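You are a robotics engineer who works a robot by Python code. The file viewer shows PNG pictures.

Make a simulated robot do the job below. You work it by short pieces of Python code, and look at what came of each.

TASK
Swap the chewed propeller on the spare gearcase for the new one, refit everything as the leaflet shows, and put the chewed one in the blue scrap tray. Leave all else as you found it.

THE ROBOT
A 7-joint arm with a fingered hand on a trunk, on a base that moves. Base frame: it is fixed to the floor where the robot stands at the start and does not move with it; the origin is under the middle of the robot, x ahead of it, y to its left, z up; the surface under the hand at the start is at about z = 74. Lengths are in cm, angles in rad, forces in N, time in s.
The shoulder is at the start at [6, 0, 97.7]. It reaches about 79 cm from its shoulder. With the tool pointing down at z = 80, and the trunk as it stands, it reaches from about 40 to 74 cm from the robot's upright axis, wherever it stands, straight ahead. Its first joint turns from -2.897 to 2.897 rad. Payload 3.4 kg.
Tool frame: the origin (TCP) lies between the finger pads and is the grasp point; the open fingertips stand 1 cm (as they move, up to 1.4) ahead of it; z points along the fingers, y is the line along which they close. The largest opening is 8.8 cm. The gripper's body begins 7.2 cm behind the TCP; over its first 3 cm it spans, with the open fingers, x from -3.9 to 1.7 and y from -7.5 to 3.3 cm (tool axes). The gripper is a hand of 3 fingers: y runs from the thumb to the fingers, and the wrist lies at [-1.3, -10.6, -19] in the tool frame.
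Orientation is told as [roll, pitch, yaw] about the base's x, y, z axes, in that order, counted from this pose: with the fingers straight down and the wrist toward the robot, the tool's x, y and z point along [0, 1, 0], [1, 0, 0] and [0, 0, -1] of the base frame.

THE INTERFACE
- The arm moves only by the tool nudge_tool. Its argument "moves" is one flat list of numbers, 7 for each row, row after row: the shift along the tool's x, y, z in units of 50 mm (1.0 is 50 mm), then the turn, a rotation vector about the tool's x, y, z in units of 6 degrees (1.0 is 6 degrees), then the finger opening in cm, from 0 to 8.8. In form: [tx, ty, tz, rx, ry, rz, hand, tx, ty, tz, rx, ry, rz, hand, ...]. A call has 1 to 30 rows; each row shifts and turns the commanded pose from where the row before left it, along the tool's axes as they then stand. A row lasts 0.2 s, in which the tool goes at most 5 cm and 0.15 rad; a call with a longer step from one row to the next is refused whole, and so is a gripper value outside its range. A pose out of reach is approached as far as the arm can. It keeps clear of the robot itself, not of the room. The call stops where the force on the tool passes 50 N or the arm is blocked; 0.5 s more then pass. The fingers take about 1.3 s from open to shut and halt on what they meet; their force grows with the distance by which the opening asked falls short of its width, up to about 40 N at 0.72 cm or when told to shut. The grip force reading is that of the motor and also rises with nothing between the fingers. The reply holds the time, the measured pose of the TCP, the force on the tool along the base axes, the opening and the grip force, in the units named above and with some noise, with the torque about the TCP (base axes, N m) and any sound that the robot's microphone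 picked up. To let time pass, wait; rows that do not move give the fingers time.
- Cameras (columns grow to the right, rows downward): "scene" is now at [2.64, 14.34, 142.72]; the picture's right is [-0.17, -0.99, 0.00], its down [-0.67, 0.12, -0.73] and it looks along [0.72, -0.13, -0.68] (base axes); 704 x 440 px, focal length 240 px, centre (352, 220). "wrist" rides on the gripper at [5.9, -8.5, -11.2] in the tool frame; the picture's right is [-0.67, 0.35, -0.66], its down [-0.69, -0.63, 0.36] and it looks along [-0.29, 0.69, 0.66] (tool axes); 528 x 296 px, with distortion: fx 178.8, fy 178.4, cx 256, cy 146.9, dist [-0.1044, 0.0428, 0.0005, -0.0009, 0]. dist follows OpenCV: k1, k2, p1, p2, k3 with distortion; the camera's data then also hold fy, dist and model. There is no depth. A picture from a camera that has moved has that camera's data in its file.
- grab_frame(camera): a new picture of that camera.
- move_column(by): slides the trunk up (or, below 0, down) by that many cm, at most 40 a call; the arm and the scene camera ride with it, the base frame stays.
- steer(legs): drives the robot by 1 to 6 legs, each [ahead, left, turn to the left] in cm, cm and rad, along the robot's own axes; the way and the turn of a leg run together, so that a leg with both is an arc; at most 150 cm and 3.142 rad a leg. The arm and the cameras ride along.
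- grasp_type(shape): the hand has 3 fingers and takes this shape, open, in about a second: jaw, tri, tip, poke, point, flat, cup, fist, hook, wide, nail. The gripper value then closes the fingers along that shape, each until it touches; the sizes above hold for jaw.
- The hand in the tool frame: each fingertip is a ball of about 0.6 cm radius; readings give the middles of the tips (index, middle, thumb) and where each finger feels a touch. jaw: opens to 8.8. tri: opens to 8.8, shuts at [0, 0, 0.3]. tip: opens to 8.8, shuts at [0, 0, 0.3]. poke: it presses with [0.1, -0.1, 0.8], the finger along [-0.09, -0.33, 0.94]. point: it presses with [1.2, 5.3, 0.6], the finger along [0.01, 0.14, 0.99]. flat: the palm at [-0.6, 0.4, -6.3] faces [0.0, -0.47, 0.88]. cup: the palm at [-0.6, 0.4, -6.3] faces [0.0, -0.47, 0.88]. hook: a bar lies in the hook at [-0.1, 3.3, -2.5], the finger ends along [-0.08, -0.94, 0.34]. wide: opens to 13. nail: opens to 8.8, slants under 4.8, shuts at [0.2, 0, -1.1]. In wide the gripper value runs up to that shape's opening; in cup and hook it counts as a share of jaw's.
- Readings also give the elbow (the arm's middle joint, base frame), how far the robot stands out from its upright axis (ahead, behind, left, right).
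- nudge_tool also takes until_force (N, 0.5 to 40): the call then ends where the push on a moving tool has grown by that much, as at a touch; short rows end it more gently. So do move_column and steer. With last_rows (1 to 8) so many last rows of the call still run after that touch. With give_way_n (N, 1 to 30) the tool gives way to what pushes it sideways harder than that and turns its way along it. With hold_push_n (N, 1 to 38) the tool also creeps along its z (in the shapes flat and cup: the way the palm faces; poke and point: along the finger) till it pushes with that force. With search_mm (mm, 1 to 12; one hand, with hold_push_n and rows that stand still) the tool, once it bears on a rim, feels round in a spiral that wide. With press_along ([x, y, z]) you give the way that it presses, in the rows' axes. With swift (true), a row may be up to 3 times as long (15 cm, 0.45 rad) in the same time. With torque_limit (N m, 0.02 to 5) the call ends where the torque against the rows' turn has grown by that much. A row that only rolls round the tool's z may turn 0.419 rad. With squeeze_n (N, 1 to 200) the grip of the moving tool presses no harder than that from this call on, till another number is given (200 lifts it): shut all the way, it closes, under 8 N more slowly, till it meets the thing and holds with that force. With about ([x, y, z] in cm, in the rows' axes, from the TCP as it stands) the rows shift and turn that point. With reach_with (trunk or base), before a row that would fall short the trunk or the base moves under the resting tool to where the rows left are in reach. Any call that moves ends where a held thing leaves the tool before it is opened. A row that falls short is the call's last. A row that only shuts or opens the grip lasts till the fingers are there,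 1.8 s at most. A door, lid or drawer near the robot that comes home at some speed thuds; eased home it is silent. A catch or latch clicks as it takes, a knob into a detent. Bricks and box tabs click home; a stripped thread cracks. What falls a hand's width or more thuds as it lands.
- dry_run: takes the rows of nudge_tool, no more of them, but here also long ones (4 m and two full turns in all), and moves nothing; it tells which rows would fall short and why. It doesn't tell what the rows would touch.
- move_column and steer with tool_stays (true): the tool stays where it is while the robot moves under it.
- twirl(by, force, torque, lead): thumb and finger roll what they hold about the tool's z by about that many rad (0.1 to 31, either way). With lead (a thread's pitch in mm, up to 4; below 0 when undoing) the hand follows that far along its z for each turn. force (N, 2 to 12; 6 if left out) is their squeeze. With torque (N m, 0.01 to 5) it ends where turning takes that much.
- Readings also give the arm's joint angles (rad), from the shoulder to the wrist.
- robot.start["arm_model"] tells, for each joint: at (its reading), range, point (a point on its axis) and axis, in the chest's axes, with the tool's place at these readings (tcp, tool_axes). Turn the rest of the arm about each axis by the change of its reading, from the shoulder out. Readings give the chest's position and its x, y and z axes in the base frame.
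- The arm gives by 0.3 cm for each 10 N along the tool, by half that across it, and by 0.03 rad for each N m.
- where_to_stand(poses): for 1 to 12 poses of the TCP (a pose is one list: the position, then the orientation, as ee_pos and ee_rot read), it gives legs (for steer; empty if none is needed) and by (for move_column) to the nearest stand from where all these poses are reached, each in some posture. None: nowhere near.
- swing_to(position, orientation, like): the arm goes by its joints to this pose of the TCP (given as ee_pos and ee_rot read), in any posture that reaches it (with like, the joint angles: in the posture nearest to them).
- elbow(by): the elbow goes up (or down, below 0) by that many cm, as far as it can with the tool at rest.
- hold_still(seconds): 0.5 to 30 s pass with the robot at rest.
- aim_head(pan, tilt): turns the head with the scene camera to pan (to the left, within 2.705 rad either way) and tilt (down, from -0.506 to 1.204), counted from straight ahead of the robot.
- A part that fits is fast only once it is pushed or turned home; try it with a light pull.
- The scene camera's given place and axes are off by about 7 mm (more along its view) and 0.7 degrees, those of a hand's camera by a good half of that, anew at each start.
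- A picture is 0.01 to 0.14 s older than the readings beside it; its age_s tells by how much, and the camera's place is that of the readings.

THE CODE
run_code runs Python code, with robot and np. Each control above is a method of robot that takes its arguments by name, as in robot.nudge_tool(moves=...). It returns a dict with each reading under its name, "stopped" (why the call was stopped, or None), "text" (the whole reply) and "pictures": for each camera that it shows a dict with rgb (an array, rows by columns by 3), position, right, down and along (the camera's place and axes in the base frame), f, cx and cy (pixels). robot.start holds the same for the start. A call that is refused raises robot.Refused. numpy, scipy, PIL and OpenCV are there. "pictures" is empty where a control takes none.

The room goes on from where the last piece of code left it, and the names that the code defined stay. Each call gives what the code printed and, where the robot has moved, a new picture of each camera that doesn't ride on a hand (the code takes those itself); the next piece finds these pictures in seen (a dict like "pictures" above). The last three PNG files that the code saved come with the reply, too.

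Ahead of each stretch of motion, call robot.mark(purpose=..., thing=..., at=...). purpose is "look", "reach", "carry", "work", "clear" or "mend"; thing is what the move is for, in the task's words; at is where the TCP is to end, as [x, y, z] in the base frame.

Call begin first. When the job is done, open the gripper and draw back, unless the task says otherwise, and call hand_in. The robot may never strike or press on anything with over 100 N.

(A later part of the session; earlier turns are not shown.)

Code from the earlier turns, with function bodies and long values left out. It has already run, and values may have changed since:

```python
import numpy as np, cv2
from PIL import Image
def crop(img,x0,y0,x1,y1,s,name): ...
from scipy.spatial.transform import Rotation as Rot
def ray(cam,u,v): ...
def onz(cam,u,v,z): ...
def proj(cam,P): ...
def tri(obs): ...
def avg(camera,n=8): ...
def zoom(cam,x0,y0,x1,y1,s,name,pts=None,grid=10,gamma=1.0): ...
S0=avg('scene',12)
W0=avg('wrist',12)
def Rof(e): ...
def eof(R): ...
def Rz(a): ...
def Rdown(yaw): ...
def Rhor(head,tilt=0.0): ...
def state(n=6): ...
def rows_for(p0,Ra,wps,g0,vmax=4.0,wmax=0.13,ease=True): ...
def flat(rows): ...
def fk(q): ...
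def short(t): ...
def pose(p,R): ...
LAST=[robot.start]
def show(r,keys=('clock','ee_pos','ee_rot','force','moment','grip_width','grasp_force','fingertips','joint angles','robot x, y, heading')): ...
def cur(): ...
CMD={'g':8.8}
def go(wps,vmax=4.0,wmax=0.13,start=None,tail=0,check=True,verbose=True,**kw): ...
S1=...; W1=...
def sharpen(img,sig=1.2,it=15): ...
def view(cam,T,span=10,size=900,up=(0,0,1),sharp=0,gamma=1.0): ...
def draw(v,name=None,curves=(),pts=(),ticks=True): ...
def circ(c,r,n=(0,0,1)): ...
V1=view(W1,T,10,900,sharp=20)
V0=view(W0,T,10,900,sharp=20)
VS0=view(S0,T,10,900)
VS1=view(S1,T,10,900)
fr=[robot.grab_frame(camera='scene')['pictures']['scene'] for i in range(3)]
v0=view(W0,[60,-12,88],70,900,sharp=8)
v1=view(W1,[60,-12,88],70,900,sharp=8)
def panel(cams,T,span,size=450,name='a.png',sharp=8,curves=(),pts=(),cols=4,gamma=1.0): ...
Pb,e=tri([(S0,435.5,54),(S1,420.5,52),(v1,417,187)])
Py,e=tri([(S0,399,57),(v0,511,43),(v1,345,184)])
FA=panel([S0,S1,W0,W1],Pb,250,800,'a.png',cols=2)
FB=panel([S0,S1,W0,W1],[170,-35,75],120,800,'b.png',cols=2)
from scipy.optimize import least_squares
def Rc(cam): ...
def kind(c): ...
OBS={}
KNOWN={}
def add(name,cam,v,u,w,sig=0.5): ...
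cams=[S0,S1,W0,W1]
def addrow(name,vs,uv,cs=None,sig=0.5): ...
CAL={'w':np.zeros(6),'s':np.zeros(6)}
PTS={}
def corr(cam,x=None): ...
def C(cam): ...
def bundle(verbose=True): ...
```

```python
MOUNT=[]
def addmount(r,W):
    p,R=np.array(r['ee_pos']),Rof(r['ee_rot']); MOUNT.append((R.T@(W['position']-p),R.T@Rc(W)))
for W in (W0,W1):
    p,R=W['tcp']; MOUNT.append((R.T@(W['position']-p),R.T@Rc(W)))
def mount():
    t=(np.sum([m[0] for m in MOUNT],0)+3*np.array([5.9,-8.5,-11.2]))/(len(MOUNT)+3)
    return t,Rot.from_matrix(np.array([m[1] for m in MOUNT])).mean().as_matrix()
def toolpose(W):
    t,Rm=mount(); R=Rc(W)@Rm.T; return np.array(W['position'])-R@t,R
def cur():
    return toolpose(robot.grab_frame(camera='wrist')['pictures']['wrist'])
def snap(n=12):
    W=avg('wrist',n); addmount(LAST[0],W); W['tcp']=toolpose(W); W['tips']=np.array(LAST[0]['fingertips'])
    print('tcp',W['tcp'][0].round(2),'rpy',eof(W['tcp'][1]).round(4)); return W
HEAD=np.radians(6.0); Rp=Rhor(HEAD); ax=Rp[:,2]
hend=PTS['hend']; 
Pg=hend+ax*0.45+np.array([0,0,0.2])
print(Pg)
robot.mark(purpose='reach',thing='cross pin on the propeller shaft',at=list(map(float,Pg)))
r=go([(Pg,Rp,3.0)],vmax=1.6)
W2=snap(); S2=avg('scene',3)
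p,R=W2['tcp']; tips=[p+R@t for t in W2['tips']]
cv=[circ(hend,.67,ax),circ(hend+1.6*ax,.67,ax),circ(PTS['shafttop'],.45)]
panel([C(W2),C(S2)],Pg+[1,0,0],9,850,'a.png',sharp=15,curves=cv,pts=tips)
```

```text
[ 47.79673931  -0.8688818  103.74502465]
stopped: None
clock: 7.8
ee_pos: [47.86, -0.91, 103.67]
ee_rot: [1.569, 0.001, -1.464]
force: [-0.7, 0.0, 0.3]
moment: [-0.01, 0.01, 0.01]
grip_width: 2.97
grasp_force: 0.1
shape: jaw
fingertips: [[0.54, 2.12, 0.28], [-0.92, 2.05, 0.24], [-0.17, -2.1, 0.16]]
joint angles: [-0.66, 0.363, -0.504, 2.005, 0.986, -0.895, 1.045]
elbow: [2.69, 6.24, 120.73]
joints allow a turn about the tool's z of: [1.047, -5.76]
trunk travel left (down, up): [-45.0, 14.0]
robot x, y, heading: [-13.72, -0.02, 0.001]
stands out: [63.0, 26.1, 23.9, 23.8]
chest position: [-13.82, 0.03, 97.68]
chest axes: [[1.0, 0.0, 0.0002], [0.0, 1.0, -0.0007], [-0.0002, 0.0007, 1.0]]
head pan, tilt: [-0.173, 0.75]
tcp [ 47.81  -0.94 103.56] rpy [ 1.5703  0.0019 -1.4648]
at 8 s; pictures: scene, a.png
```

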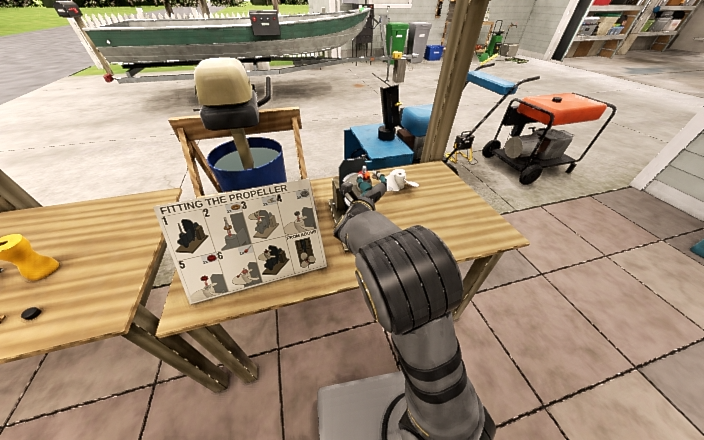

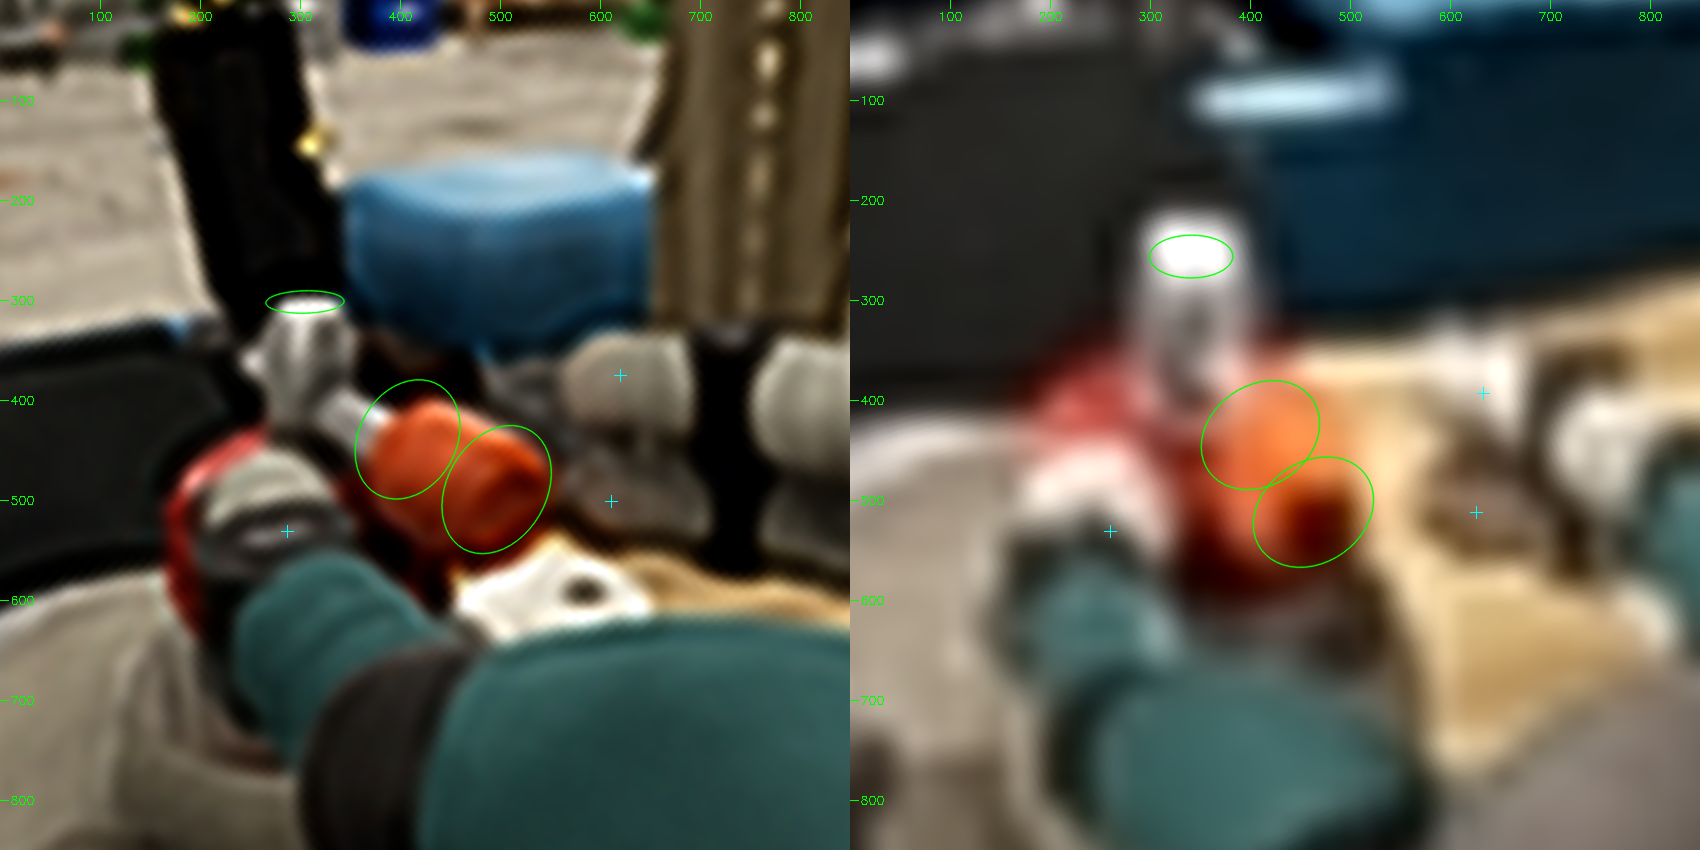

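```python
def rel(dbase,g,n=1,tail=0,dR=None,verbose=True,**kw):
    p,R=cur(); d=R.T@np.array(dbase,float)/5/n
    w=np.zeros(3) if dR is None else R.T@np.array(dR,float)/np.radians(6)/n
    gs=g if isinstance(g,(list,tuple)) else [g]*n
    rows=[list(d)+list(w)+[gs[i]] for i in range(n)]+[[0]*6+[gs[-1]]]*tail
    r=robot.nudge_tool(moves=flat(rows),**kw); LAST[0]=r; CMD['g']=gs[-1]
    if verbose: brief(r)
    return r
def brief(r):
    skip=('elbow','trunk','robot x','stands out','chest','head pan','shape','joints allow')
    print('stopped:',r['stopped']); print('\n'.join(l for l in r['text'].split('\n') if not l.startswith(skip)))
show=brief
robot.mark(purpose='reach',thing='cross pin on the propeller shaft',at=[47.8,-0.9,103.7])
rows=[[0.12/5,-0.03/5,0,0,0,0,2.2],[0]*6+[0],[0]*6+[0],[0]*6+[0],[0]*6+[0]]
r=robot.nudge_tool(moves=flat(rows),squeeze_n=15); LAST[0]=r; CMD['g']=0; brief(r)
W3=snap(); S3=avg('scene',3)
p,R=W3['tcp']; tips=[p+R@t for t in W3['tips']]
panel([C(W3),C(S3)],Pg+[1,0,0],9,850,'a.png',sharp=15,curves=cv,pts=tips)
```

```text
stopped: None
clock: 9.8
ee_pos: [47.75, -1.0, 103.82]
ee_rot: [1.569, 0.001, -1.464]
force: [0.5, -1.2, 0.7]
mean force: [0.32, -0.79, 0.64]
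moment: [-0.02, 0.01, -0.02]
grip_width: 0.85
grasp_force: 10.3
fingertips: [[0.51, 0.64, 0.15], [-0.87, 1.07, 0.26], [0.08, -0.89, 0.18]]
touch: [[0.09, 0.36, 0.3], [-0.71, 0.74, 0.34], [-0.04, -0.53, 0.15]]
joint angles: [-0.661, 0.358, -0.504, 2.007, 0.988, -0.895, 1.038]
tcp [ 47.72  -0.92 103.8 ] rpy [ 1.5707 -0.0005 -1.4654]
at 10 s; pictures: scene, a.png
```

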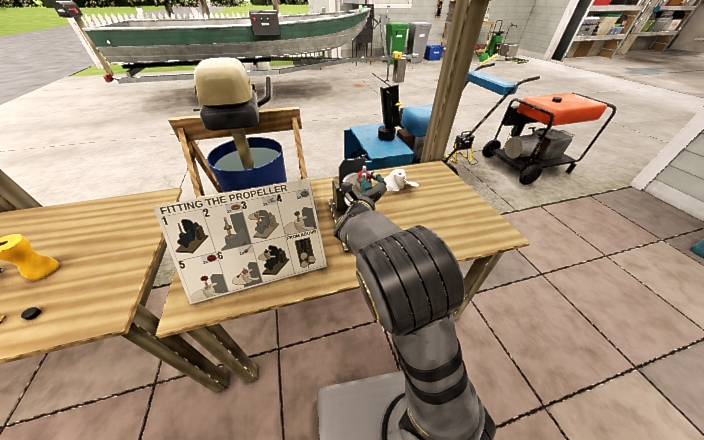

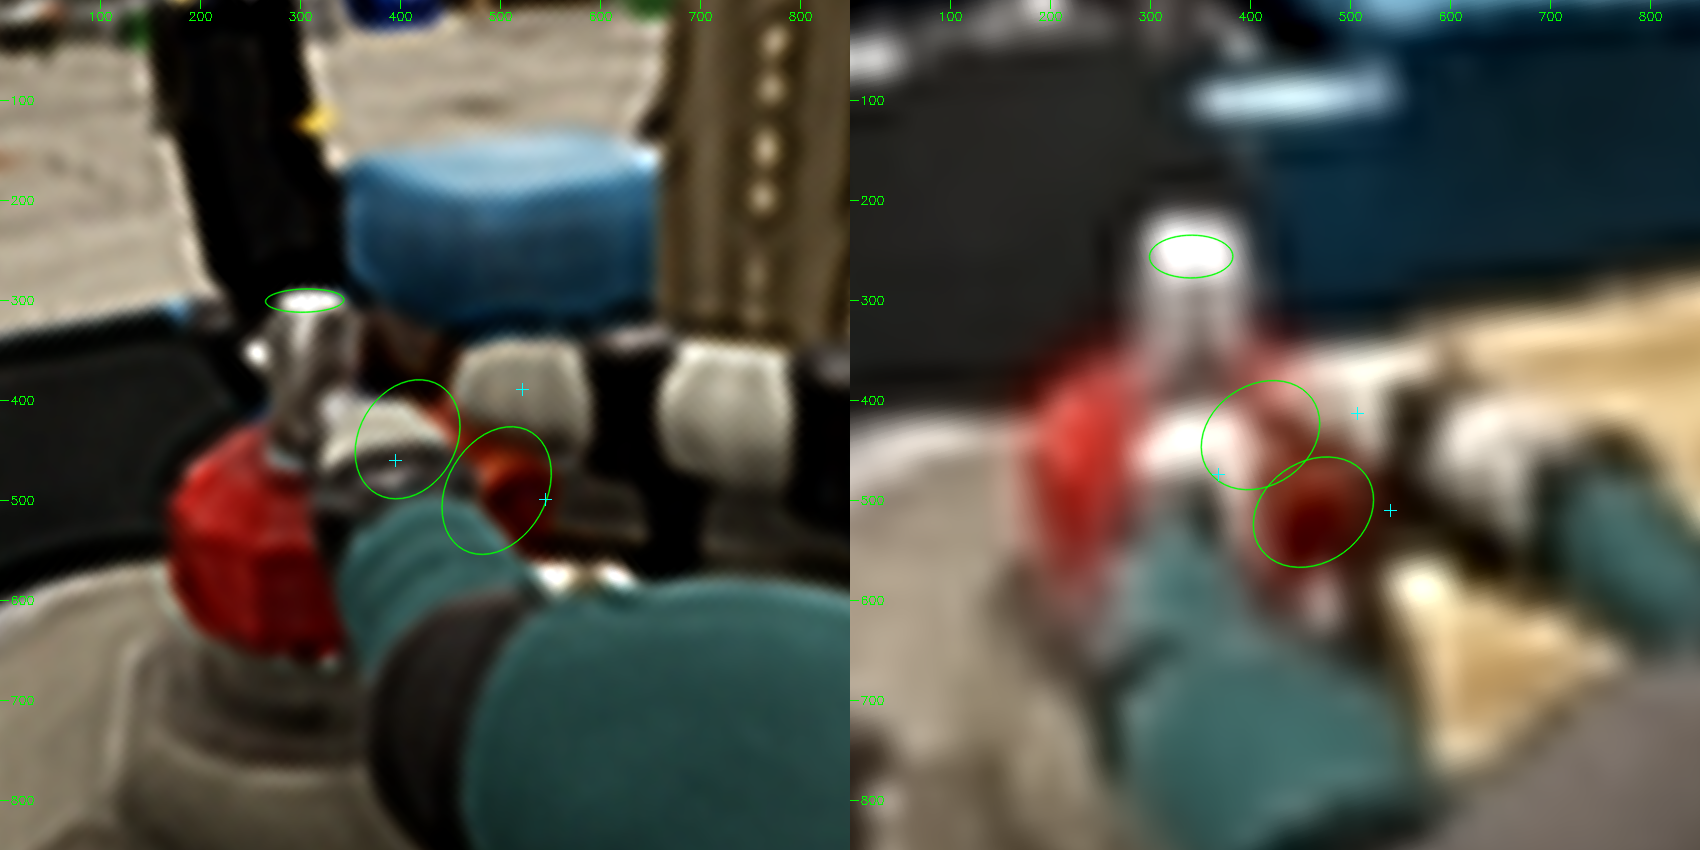

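```python
PIN_GRIP=dict(tcp=W3['tcp'],tips=W3['tips'],W=W3,q=LAST[0]['joint angles'])
vv=view(C(W3),Pg+[1,0,0],9,850)
o,d=ray(vv,255,352); a0=W3['tcp'][0]+W3['tcp'][1]@[-.42,.08,0]
t=np.linalg.lstsq(np.c_[ax,-d],o-a0,rcond=None)[0]; print('tip along',t,a0+t[0]*ax,o+t[1]*d)
robot.mark(purpose='work',thing='pull the cross pin out',at=list(map(float,W3['tcp'][0]-ax*5)))
rows=[[0,0,-0.06,0,0,0,0]]*3+[[0,0,-0.1,0,0,0,0]]*8
r=robot.nudge_tool(moves=flat(rows),until_force=12); LAST[0]=r; brief(r)
W4=snap(); S4=avg('scene',3)
p,R=W4['tcp']; tips=[p+R@t for t in W4['tips']]
panel([C(W4),C(S4)],Pg+[-1,0,0],12,850,'a.png',sharp=15,curves=[cv[2],np.array([p+R@[-.42,.08,z] for z in (0,9)])],pts=tips)
```

```text
tip along [ 4.97724914 19.54273118] [ 52.67555879  -0.47464409 103.38294156] [ 52.67868824  -0.50441885 103.4226448 ]
stopped: stopped in row 7: the held thing left the tool; the commanded pose is now the measured one
clock: 11.6
ee_pos: [46.01, -1.12, 103.59]
ee_rot: [1.569, -0.001, -1.463]
force: [0.0, -0.3, 0.3]
moment: [0.0, -0.04, 0.01]
grip_width: 0.03
grasp_force: 8.2
fingertips: [[0.51, 0.44, 0.43], [-0.98, 0.32, 0.27], [-0.09, -0.53, 0.32]]
joint angles: [-0.675, 0.298, -0.503, 2.089, 0.965, -0.93, 1.051]
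stopped in row 7: the held thing left the tool; the commanded pose is now the measured one
tcp [ 46.03  -1.15 103.74] rpy [ 1.5705  0.0001 -1.4625]
at 12 s; pictures: scene, a.png
```

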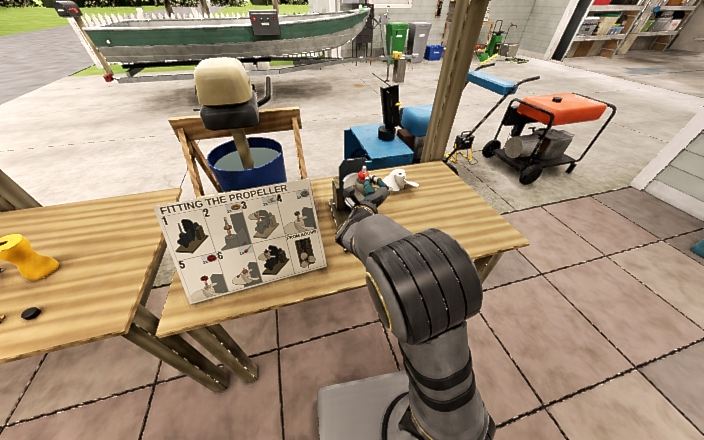

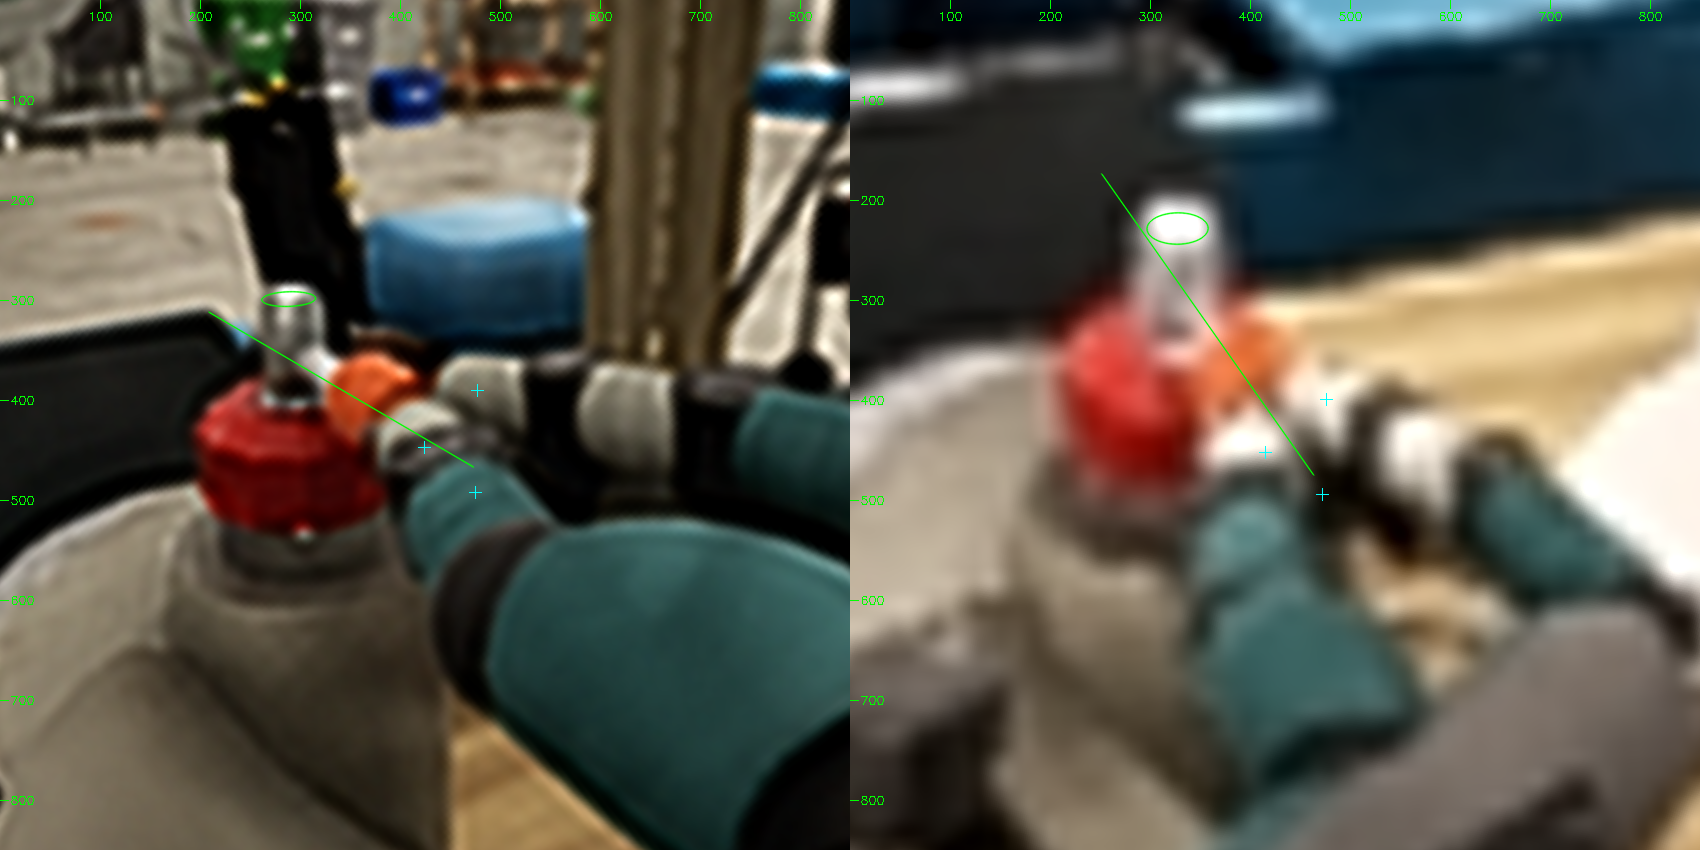

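```python
h0=hend+[0,0,-0.1]
cv=[circ(h0,.6,ax),circ(h0+1.4*ax,.6,ax),circ(PTS['shafttop'],.45)]
panel([C(W2),C(W4),C(W1),C(W3)],Pg+[1.5,0,0],6,750,'a.png',sharp=20,curves=cv,cols=2,gamma=.8)
```

```text
at 12 s; pictures: a.png
```

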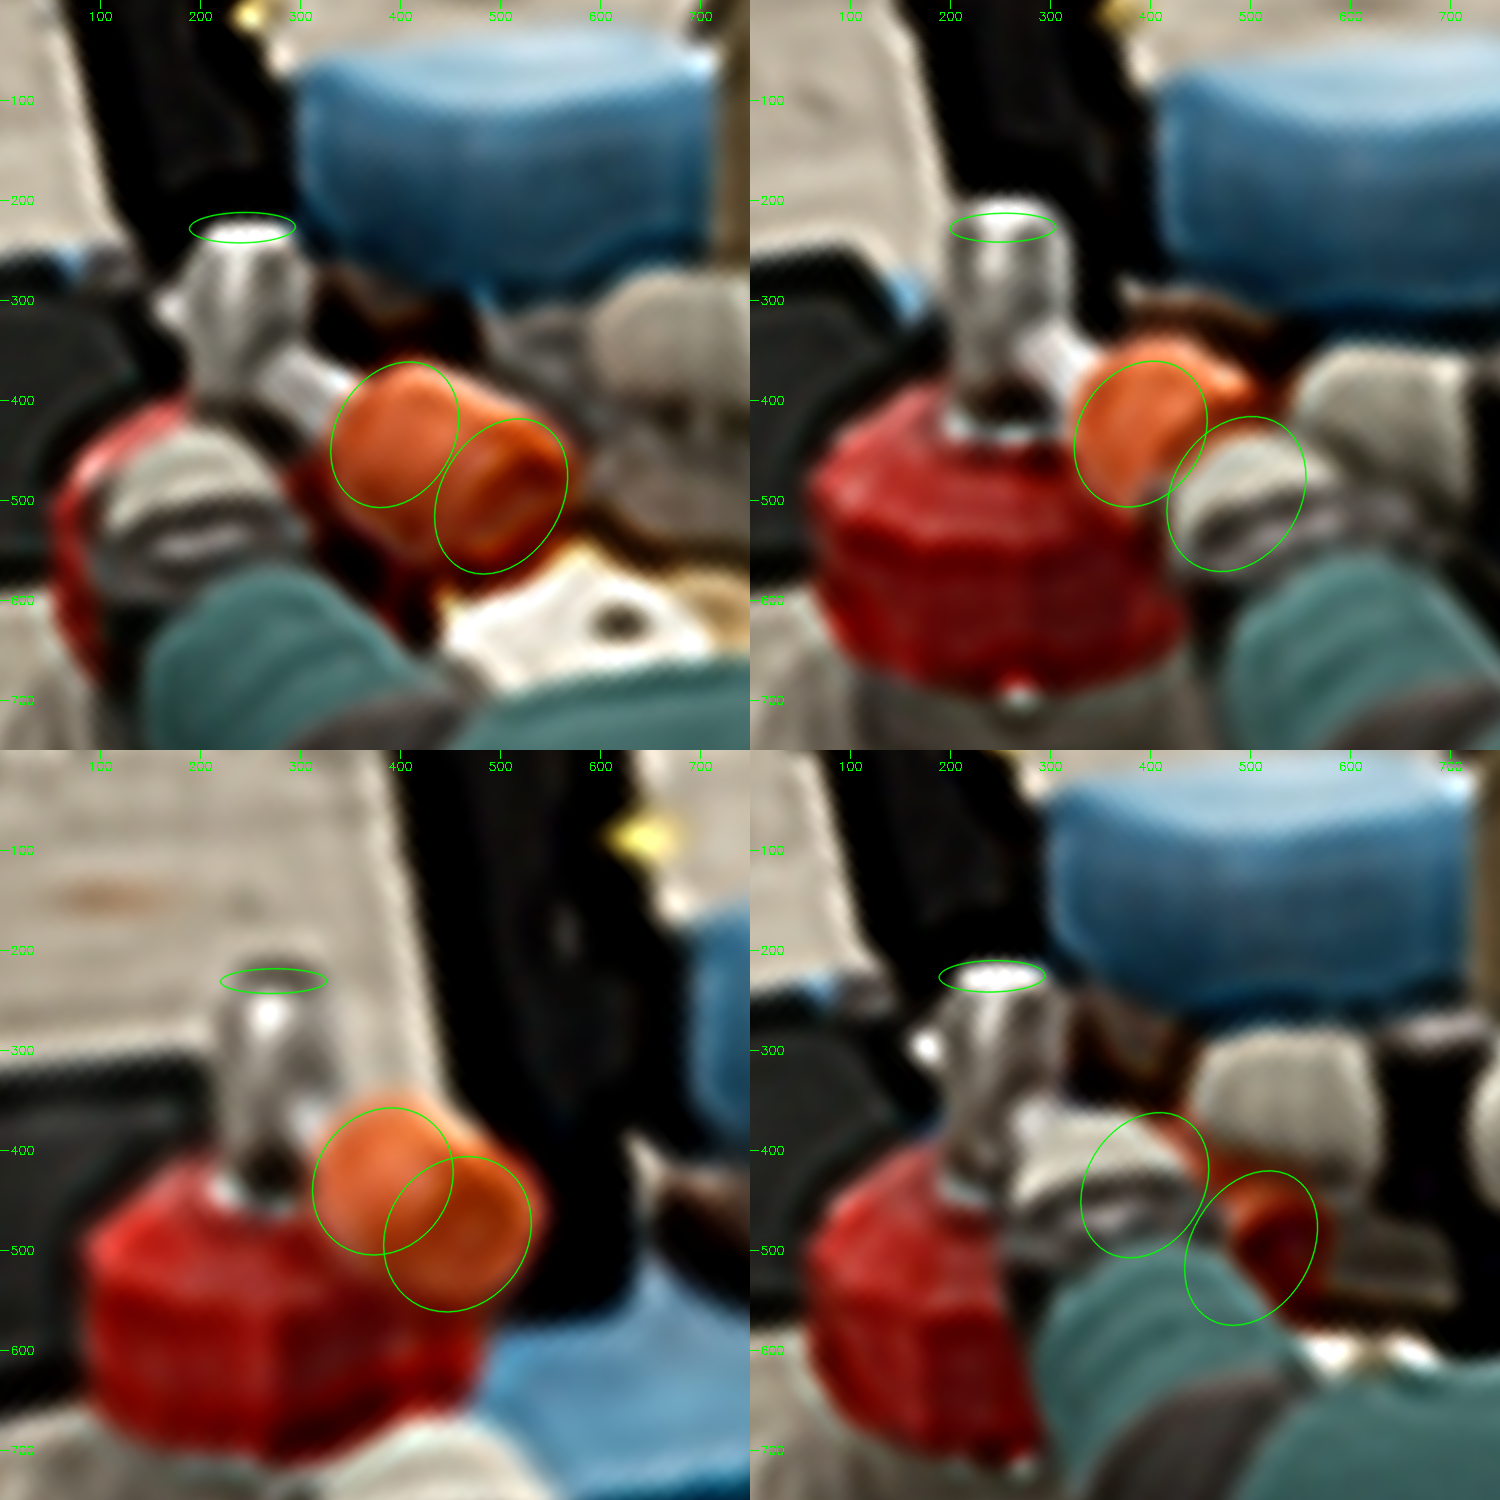

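```python
robot.mark(purpose='mend',thing='regrip the cross pin',at=[47.97,-0.92,103.62])
rows=[[0,0,0,0,0,0,2.4]]+[[0,0,1.95/5/3,0,0,0,2.4]]*3+[[0]*6+[2.4]]+[[0]*6+[0]]*4
r=robot.nudge_tool(moves=flat(rows),squeeze_n=35); LAST[0]=r; CMD['g']=0; brief(r)
W5=snap()
def fitcirc(t):
    t=np.array(t)[:,:2]; A=2*(t[1:]-t[0]); b=(t[1:]**2).sum(1)-(t[0]**2).sum(); c=np.linalg.solve(A,b); return c,np.linalg.norm(t[0]-c)
print(fitcirc(r['fingertips']))
p,R=W5['tcp']; tips=[p+R@t for t in W5['tips']]
panel([C(W3),C(W5)],Pg+[1.5,0,0],7,750,'a.png',sharp=20,curves=cv,cols=2,gamma=.8)
```

```text
stopped: None
clock: 15.7
ee_pos: [47.91, -0.86, 103.66]
ee_rot: [1.568, -0.001, -1.465]
force: [1.9, 3.0, 0.9]
mean force: [0.41, 0.37, 0.19]
moment: [0.03, 0.08, -0.07]
grip_width: 0.47
grasp_force: 31.3
fingertips: [[0.43, -0.49, -0.21], [-0.33, 1.39, 0.52], [-0.29, -0.62, 0.08]]
touch: [[0.13, -0.11, 0.09], [-0.28, 1.12, 0.4], [-0.19, -0.34, 0.1]]
joint angles: [-0.653, 0.365, -0.496, 1.998, 0.991, -0.894, 1.035]
tcp [ 47.93  -0.85 103.71] rpy [ 1.5685 -0.     -1.463 ]
(array([-0.10047508,  0.38916965]), np.float64(1.026812095697461))
at 16 s; pictures: scene, a.png
```

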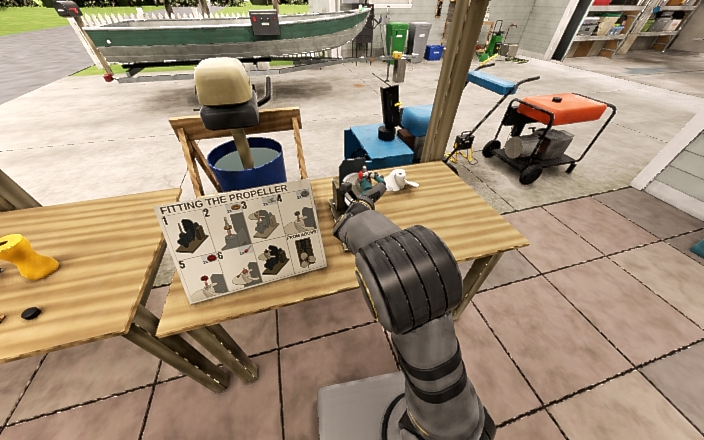

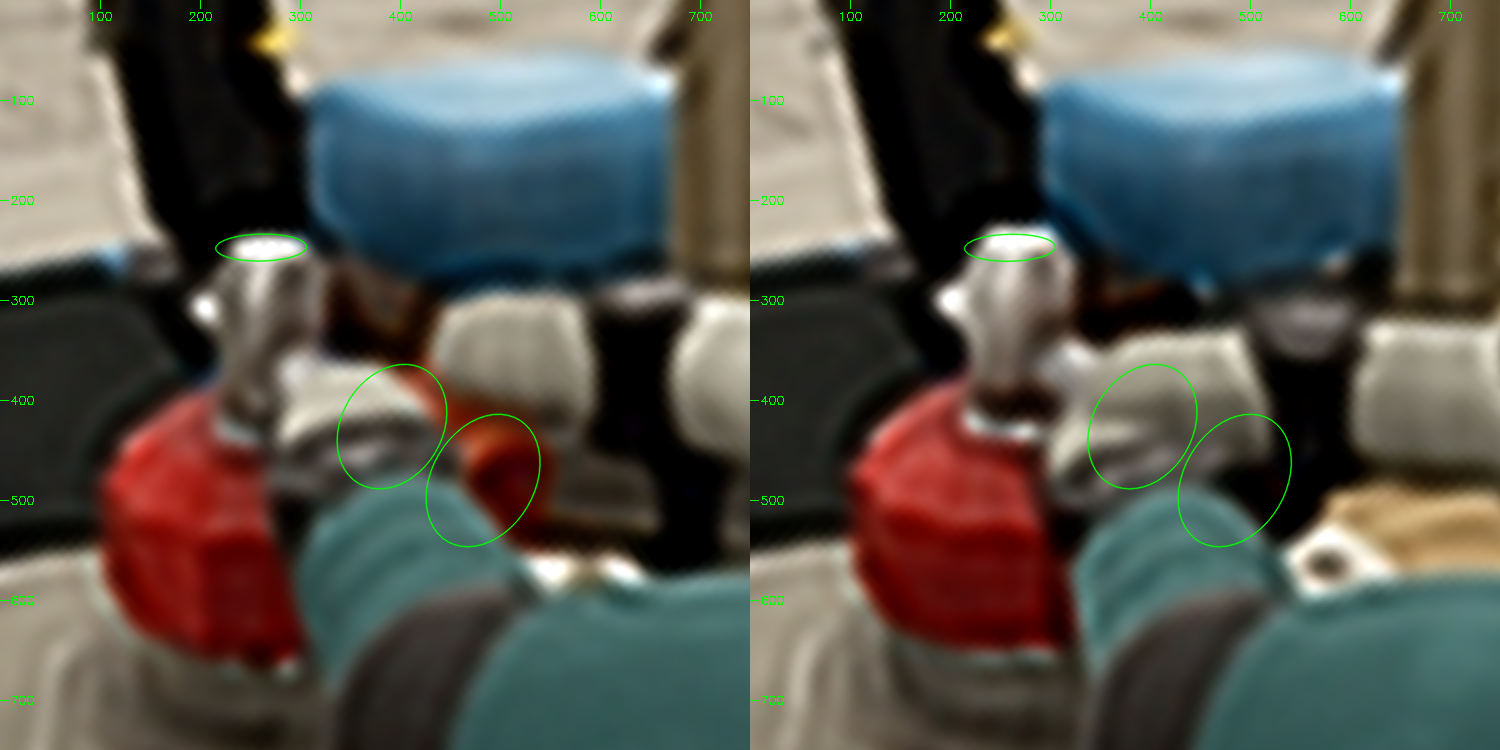

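```python
robot.mark(purpose='work',thing='pull the cross pin out',at=[47.1,-0.95,103.65])
rows=[[0,0.02,-0.04,0,0,0,0]]+[[0,0,-0.04,0,0,0,0]]*3+[[0]*7]*3
r=robot.nudge_tool(moves=flat(rows),until_force=25); LAST[0]=r; brief(r)
W6=snap()
panel([C(W5),C(W6)],Pg+[1.0,0,0],7,750,'a.png',sharp=20,curves=cv,cols=2,gamma=.8)
```

```text
stopped: None
clock: 17.3
ee_pos: [47.68, -0.92, 103.69]
ee_rot: [1.571, -0.003, -1.46]
force: [14.0, 3.4, 4.4]
mean force: [13.1, 3.3, 5.11]
moment: [-0.02, -0.1, 0.01]
grip_width: 0.08
grasp_force: 35.1
fingertips: [[0.38, -0.44, -0.08], [-1.18, 1.21, 0.54], [-0.12, -0.47, 0.05]]
touch: [-, [-1.1, 0.97, 0.46], [-0.13, -0.3, 0.12]]
joint angles: [-0.656, 0.349, -0.496, 2.019, 0.976, -0.906, 1.047]
tcp [ 47.61  -0.88 103.68] rpy [ 1.5726 -0.0022 -1.4601]
at 17 s; pictures: scene, a.png
```

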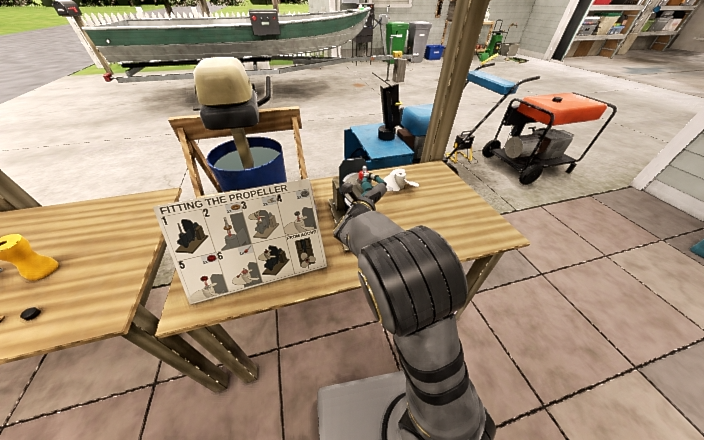

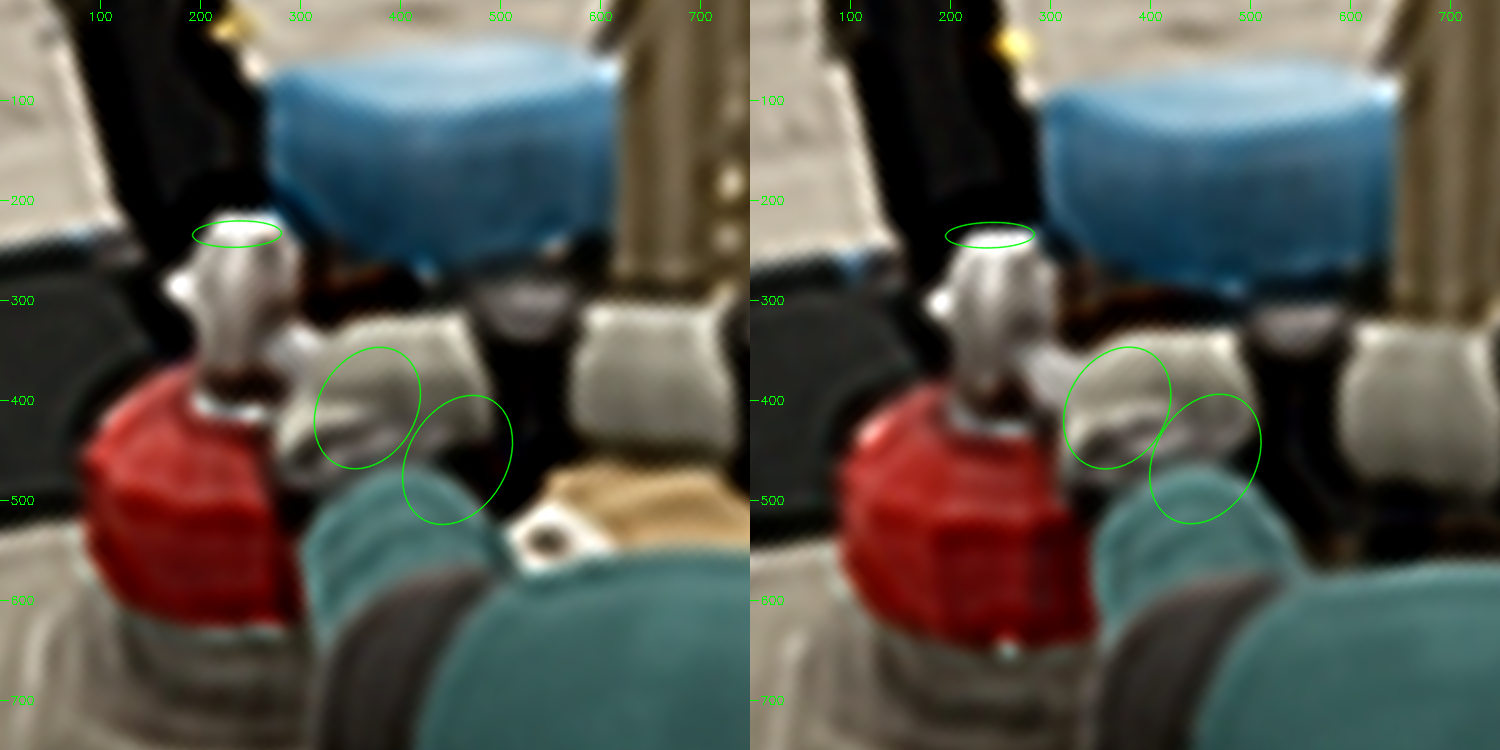

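```python
robot.mark(purpose='mend',thing='regrip the cross pin with a centred pinch',at=[47.9,-0.92,103.4])
rows=[[0,0,0.06,0,0,0,0],[0,0,0.06,0,0,0,2.5],[0,0,0,0,0,0,2.5]]
r=robot.nudge_tool(moves=flat(rows)); LAST[0]=r; brief(r)
r=robot.grasp_type(shape='tip'); LAST[0]=r; CMD['g']=8.8; brief(r)
W7=snap()
p,R=W7['tcp']; tips=[p+R@t for t in W7['tips']]
panel([C(W2),C(W7)],Pg+[1.0,0,0],7,750,'a.png',sharp=20,curves=cv,cols=2,gamma=.8)
panel([C(W7)],Pg+[-2,0,0],22,900,'b.png',sharp=10,pts=tips)
```

```text
stopped: None
clock: 18.5
ee_pos: [47.68, -1.06, 103.74]
ee_rot: [1.57, -0.001, -1.464]
force: [-0.3, -0.2, 0.3]
moment: [-0.03, -0.03, 0.02]
grip_width: 2.19
grasp_force: 0.1
fingertips: [[0.47, 1.27, 0.15], [-1.08, 1.9, 0.33], [-0.02, -1.62, 0.26]]
joint angles: [-0.651, 0.356, -0.496, 2.009, 0.983, -0.897, 1.04]
stopped: None
clock: 19.4
ee_pos: [47.68, -1.08, 103.75]
ee_rot: [1.57, 0.0, -1.463]
force: [0.1, -0.2, 0.9]
moment: [-0.03, 0.0, 0.03]
grip_width: 7.45
grasp_force: 0.1
fingertips: [[0.07, 4.94, 0.21], [-0.82, -0.36, -3.68], [-0.03, -4.89, 0.04]]
joint angles: [-0.651, 0.358, -0.496, 2.009, 0.983, -0.897, 1.042]
tcp [ 47.73  -1.1  103.75] rpy [ 1.5703  0.0014 -1.4648]
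at 20 s; pictures: scene, a.png, b.png
```

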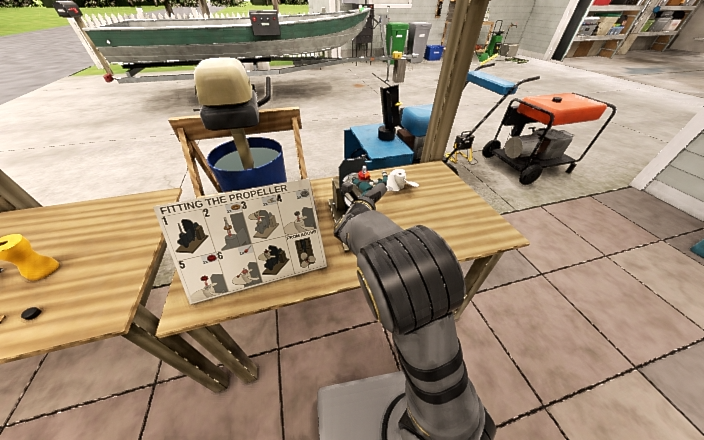

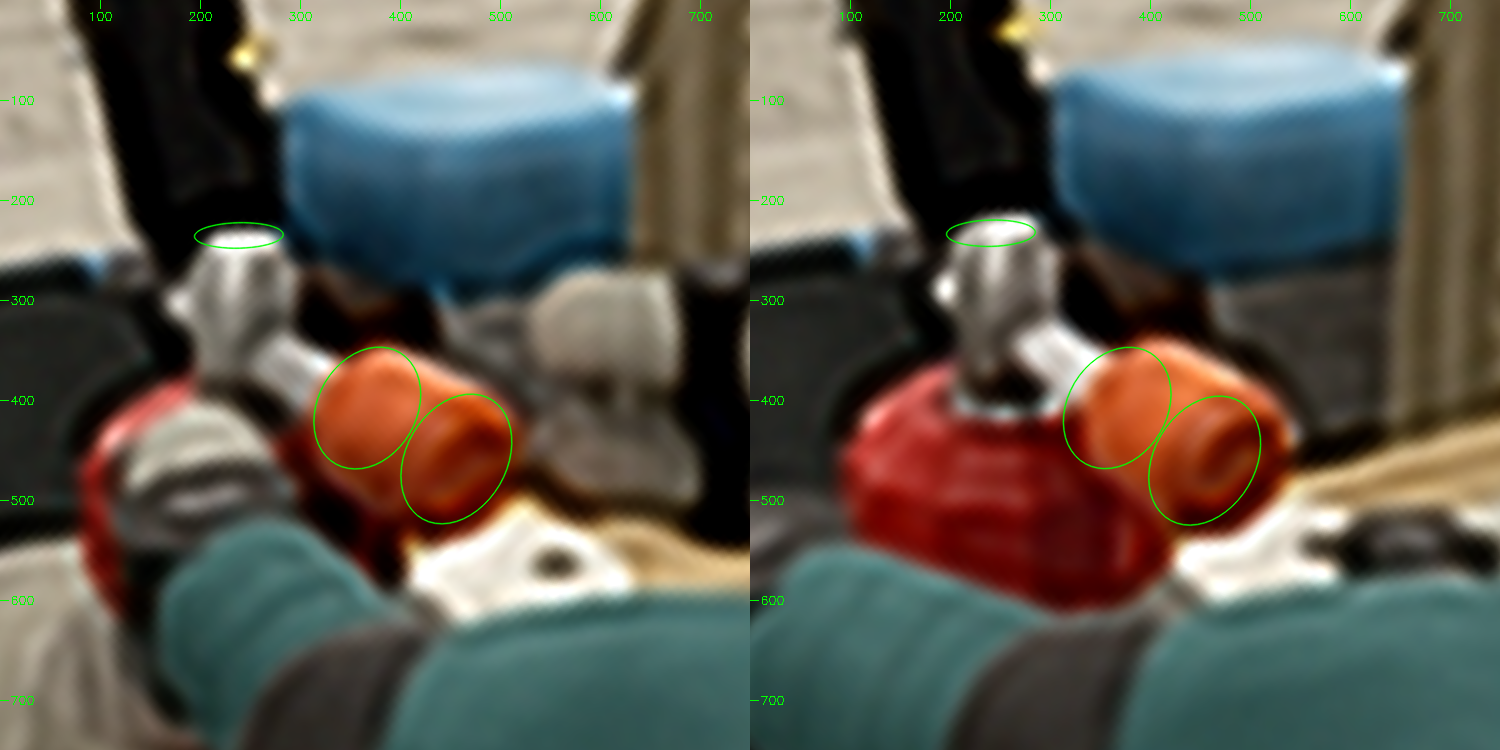

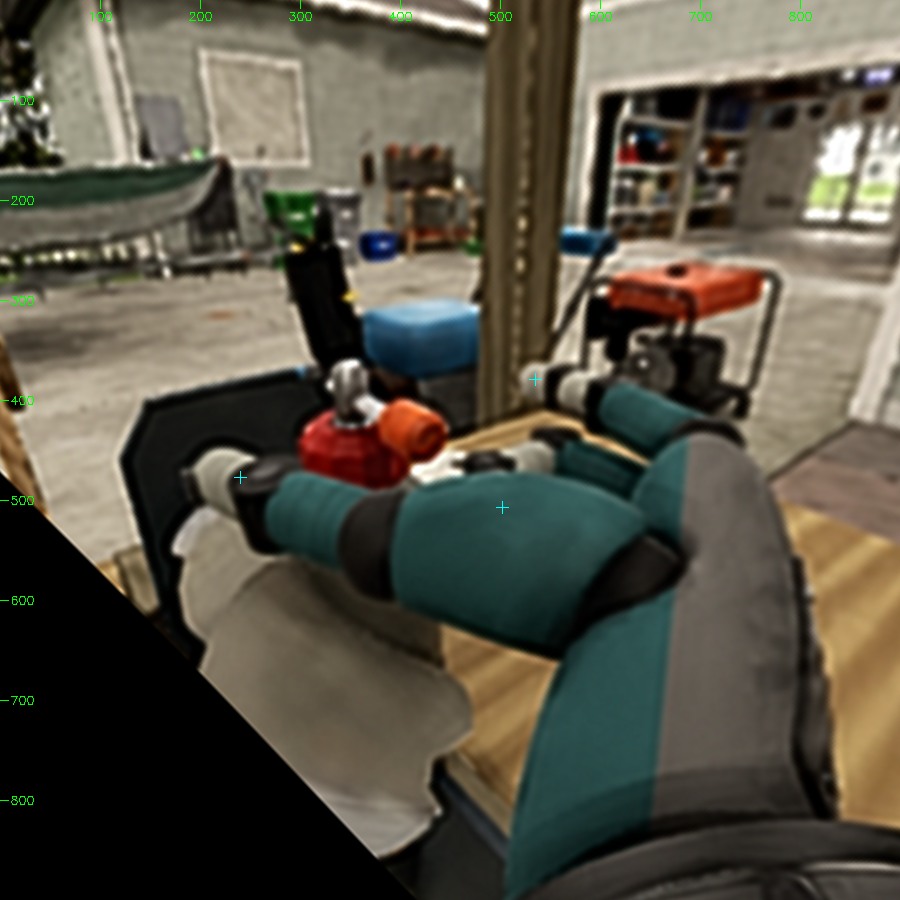

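```python
rows=[[-0.1/5,0,0.08/5,0,0,0,6.0],[-0.1/5,0,0.08/5,0,0,0,4.0],[-0.1/5,0,0.07/5,0,0,0,2.4],[0]*6+[2.4]]+[[0]*6+[0]]*5
r=robot.nudge_tool(moves=flat(rows),squeeze_n=20); LAST[0]=r; CMD['g']=0; brief(r)
W8=snap()
p,R=W8['tcp']; tips=[p+R@t for t in W8['tips']]
panel([C(W7),C(W8)],Pg+[1.0,0,0],7,750,'a.png',sharp=20,curves=cv,cols=2,gamma=.8,pts=tips)
```

```text
stopped: None
clock: 24.7
ee_pos: [47.92, -1.12, 103.45]
ee_rot: [1.571, 0.0, -1.467]
force: [1.1, -0.9, 0.2]
mean force: [0.17, -0.49, 0.03]
moment: [-0.01, -0.04, -0.08]
grip_width: 0.67
grasp_force: 19.9
fingertips: [[0.05, 0.92, 0.44], [-0.72, -0.25, -4.51], [0.02, -1.13, 0.16]]
touch: [[0.1, 0.58, 0.37], -, [0.02, -0.78, 0.17]]
joint angles: [-0.648, 0.374, -0.494, 2.004, 0.983, -0.901, 1.052]
tcp [ 47.92  -1.05 103.27] rpy [ 1.569   0.0003 -1.4642]
at 25 s; pictures: scene, a.png
```

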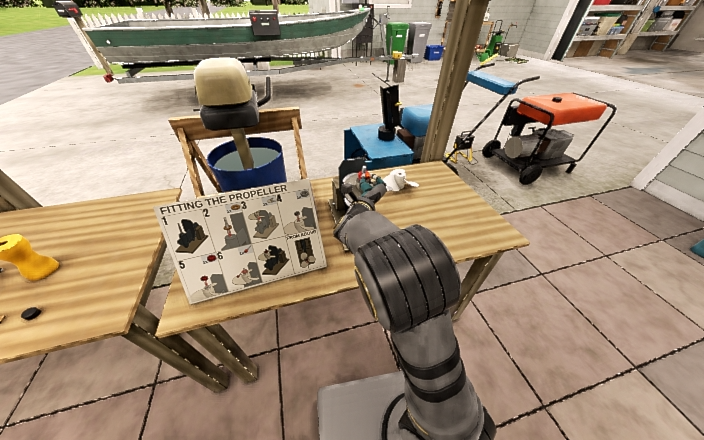

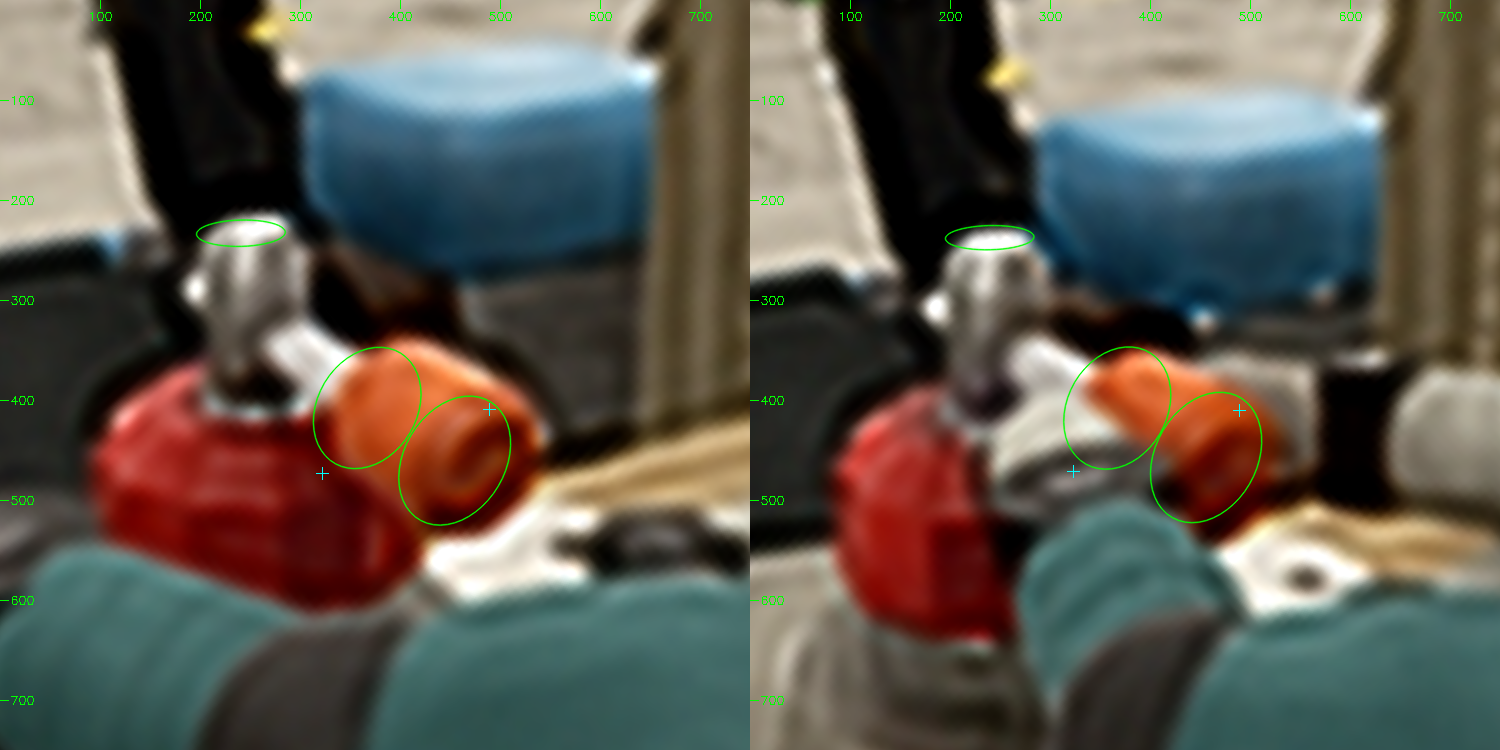

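```python
PIN_GRIP=dict(tcp=W8['tcp'],tips=W8['tips'],W=W8,q=LAST[0]['joint angles'],ee=LAST[0]['ee_pos'])
robot.mark(purpose='work',thing='pull the cross pin out',at=[47.0,-1.2,103.4])
rows=[[0,0,-0.03,0,0,0,0]]*6+[[0]*7]*2
r=robot.nudge_tool(moves=flat(rows),until_force=22); LAST[0]=r; brief(r)
W9=snap()
panel([C(W8),C(W9)],Pg+[1.0,0,0],7,750,'a.png',sharp=20,curves=cv,cols=2,gamma=.8)
```

```text
stopped: None
clock: 26.5
ee_pos: [47.11, -1.2, 103.41]
ee_rot: [1.571, 0.0, -1.466]
force: [2.6, -0.7, 0.7]
mean force: [3.11, -0.61, -0.06]
moment: [-0.01, 0.01, -0.07]
grip_width: 0.64
grasp_force: 20.0
fingertips: [[0.05, 0.92, 0.44], [-0.7, -0.16, -4.93], [0.02, -1.13, 0.16]]
touch: [[0.08, 0.54, 0.4], -, [0.01, -0.7, 0.16]]
joint angles: [-0.654, 0.342, -0.494, 2.04, 0.972, -0.915, 1.052]
tcp [ 47.08  -1.1  103.35] rpy [ 1.5695  0.0009 -1.4639]
at 27 s; pictures: scene, a.png
```

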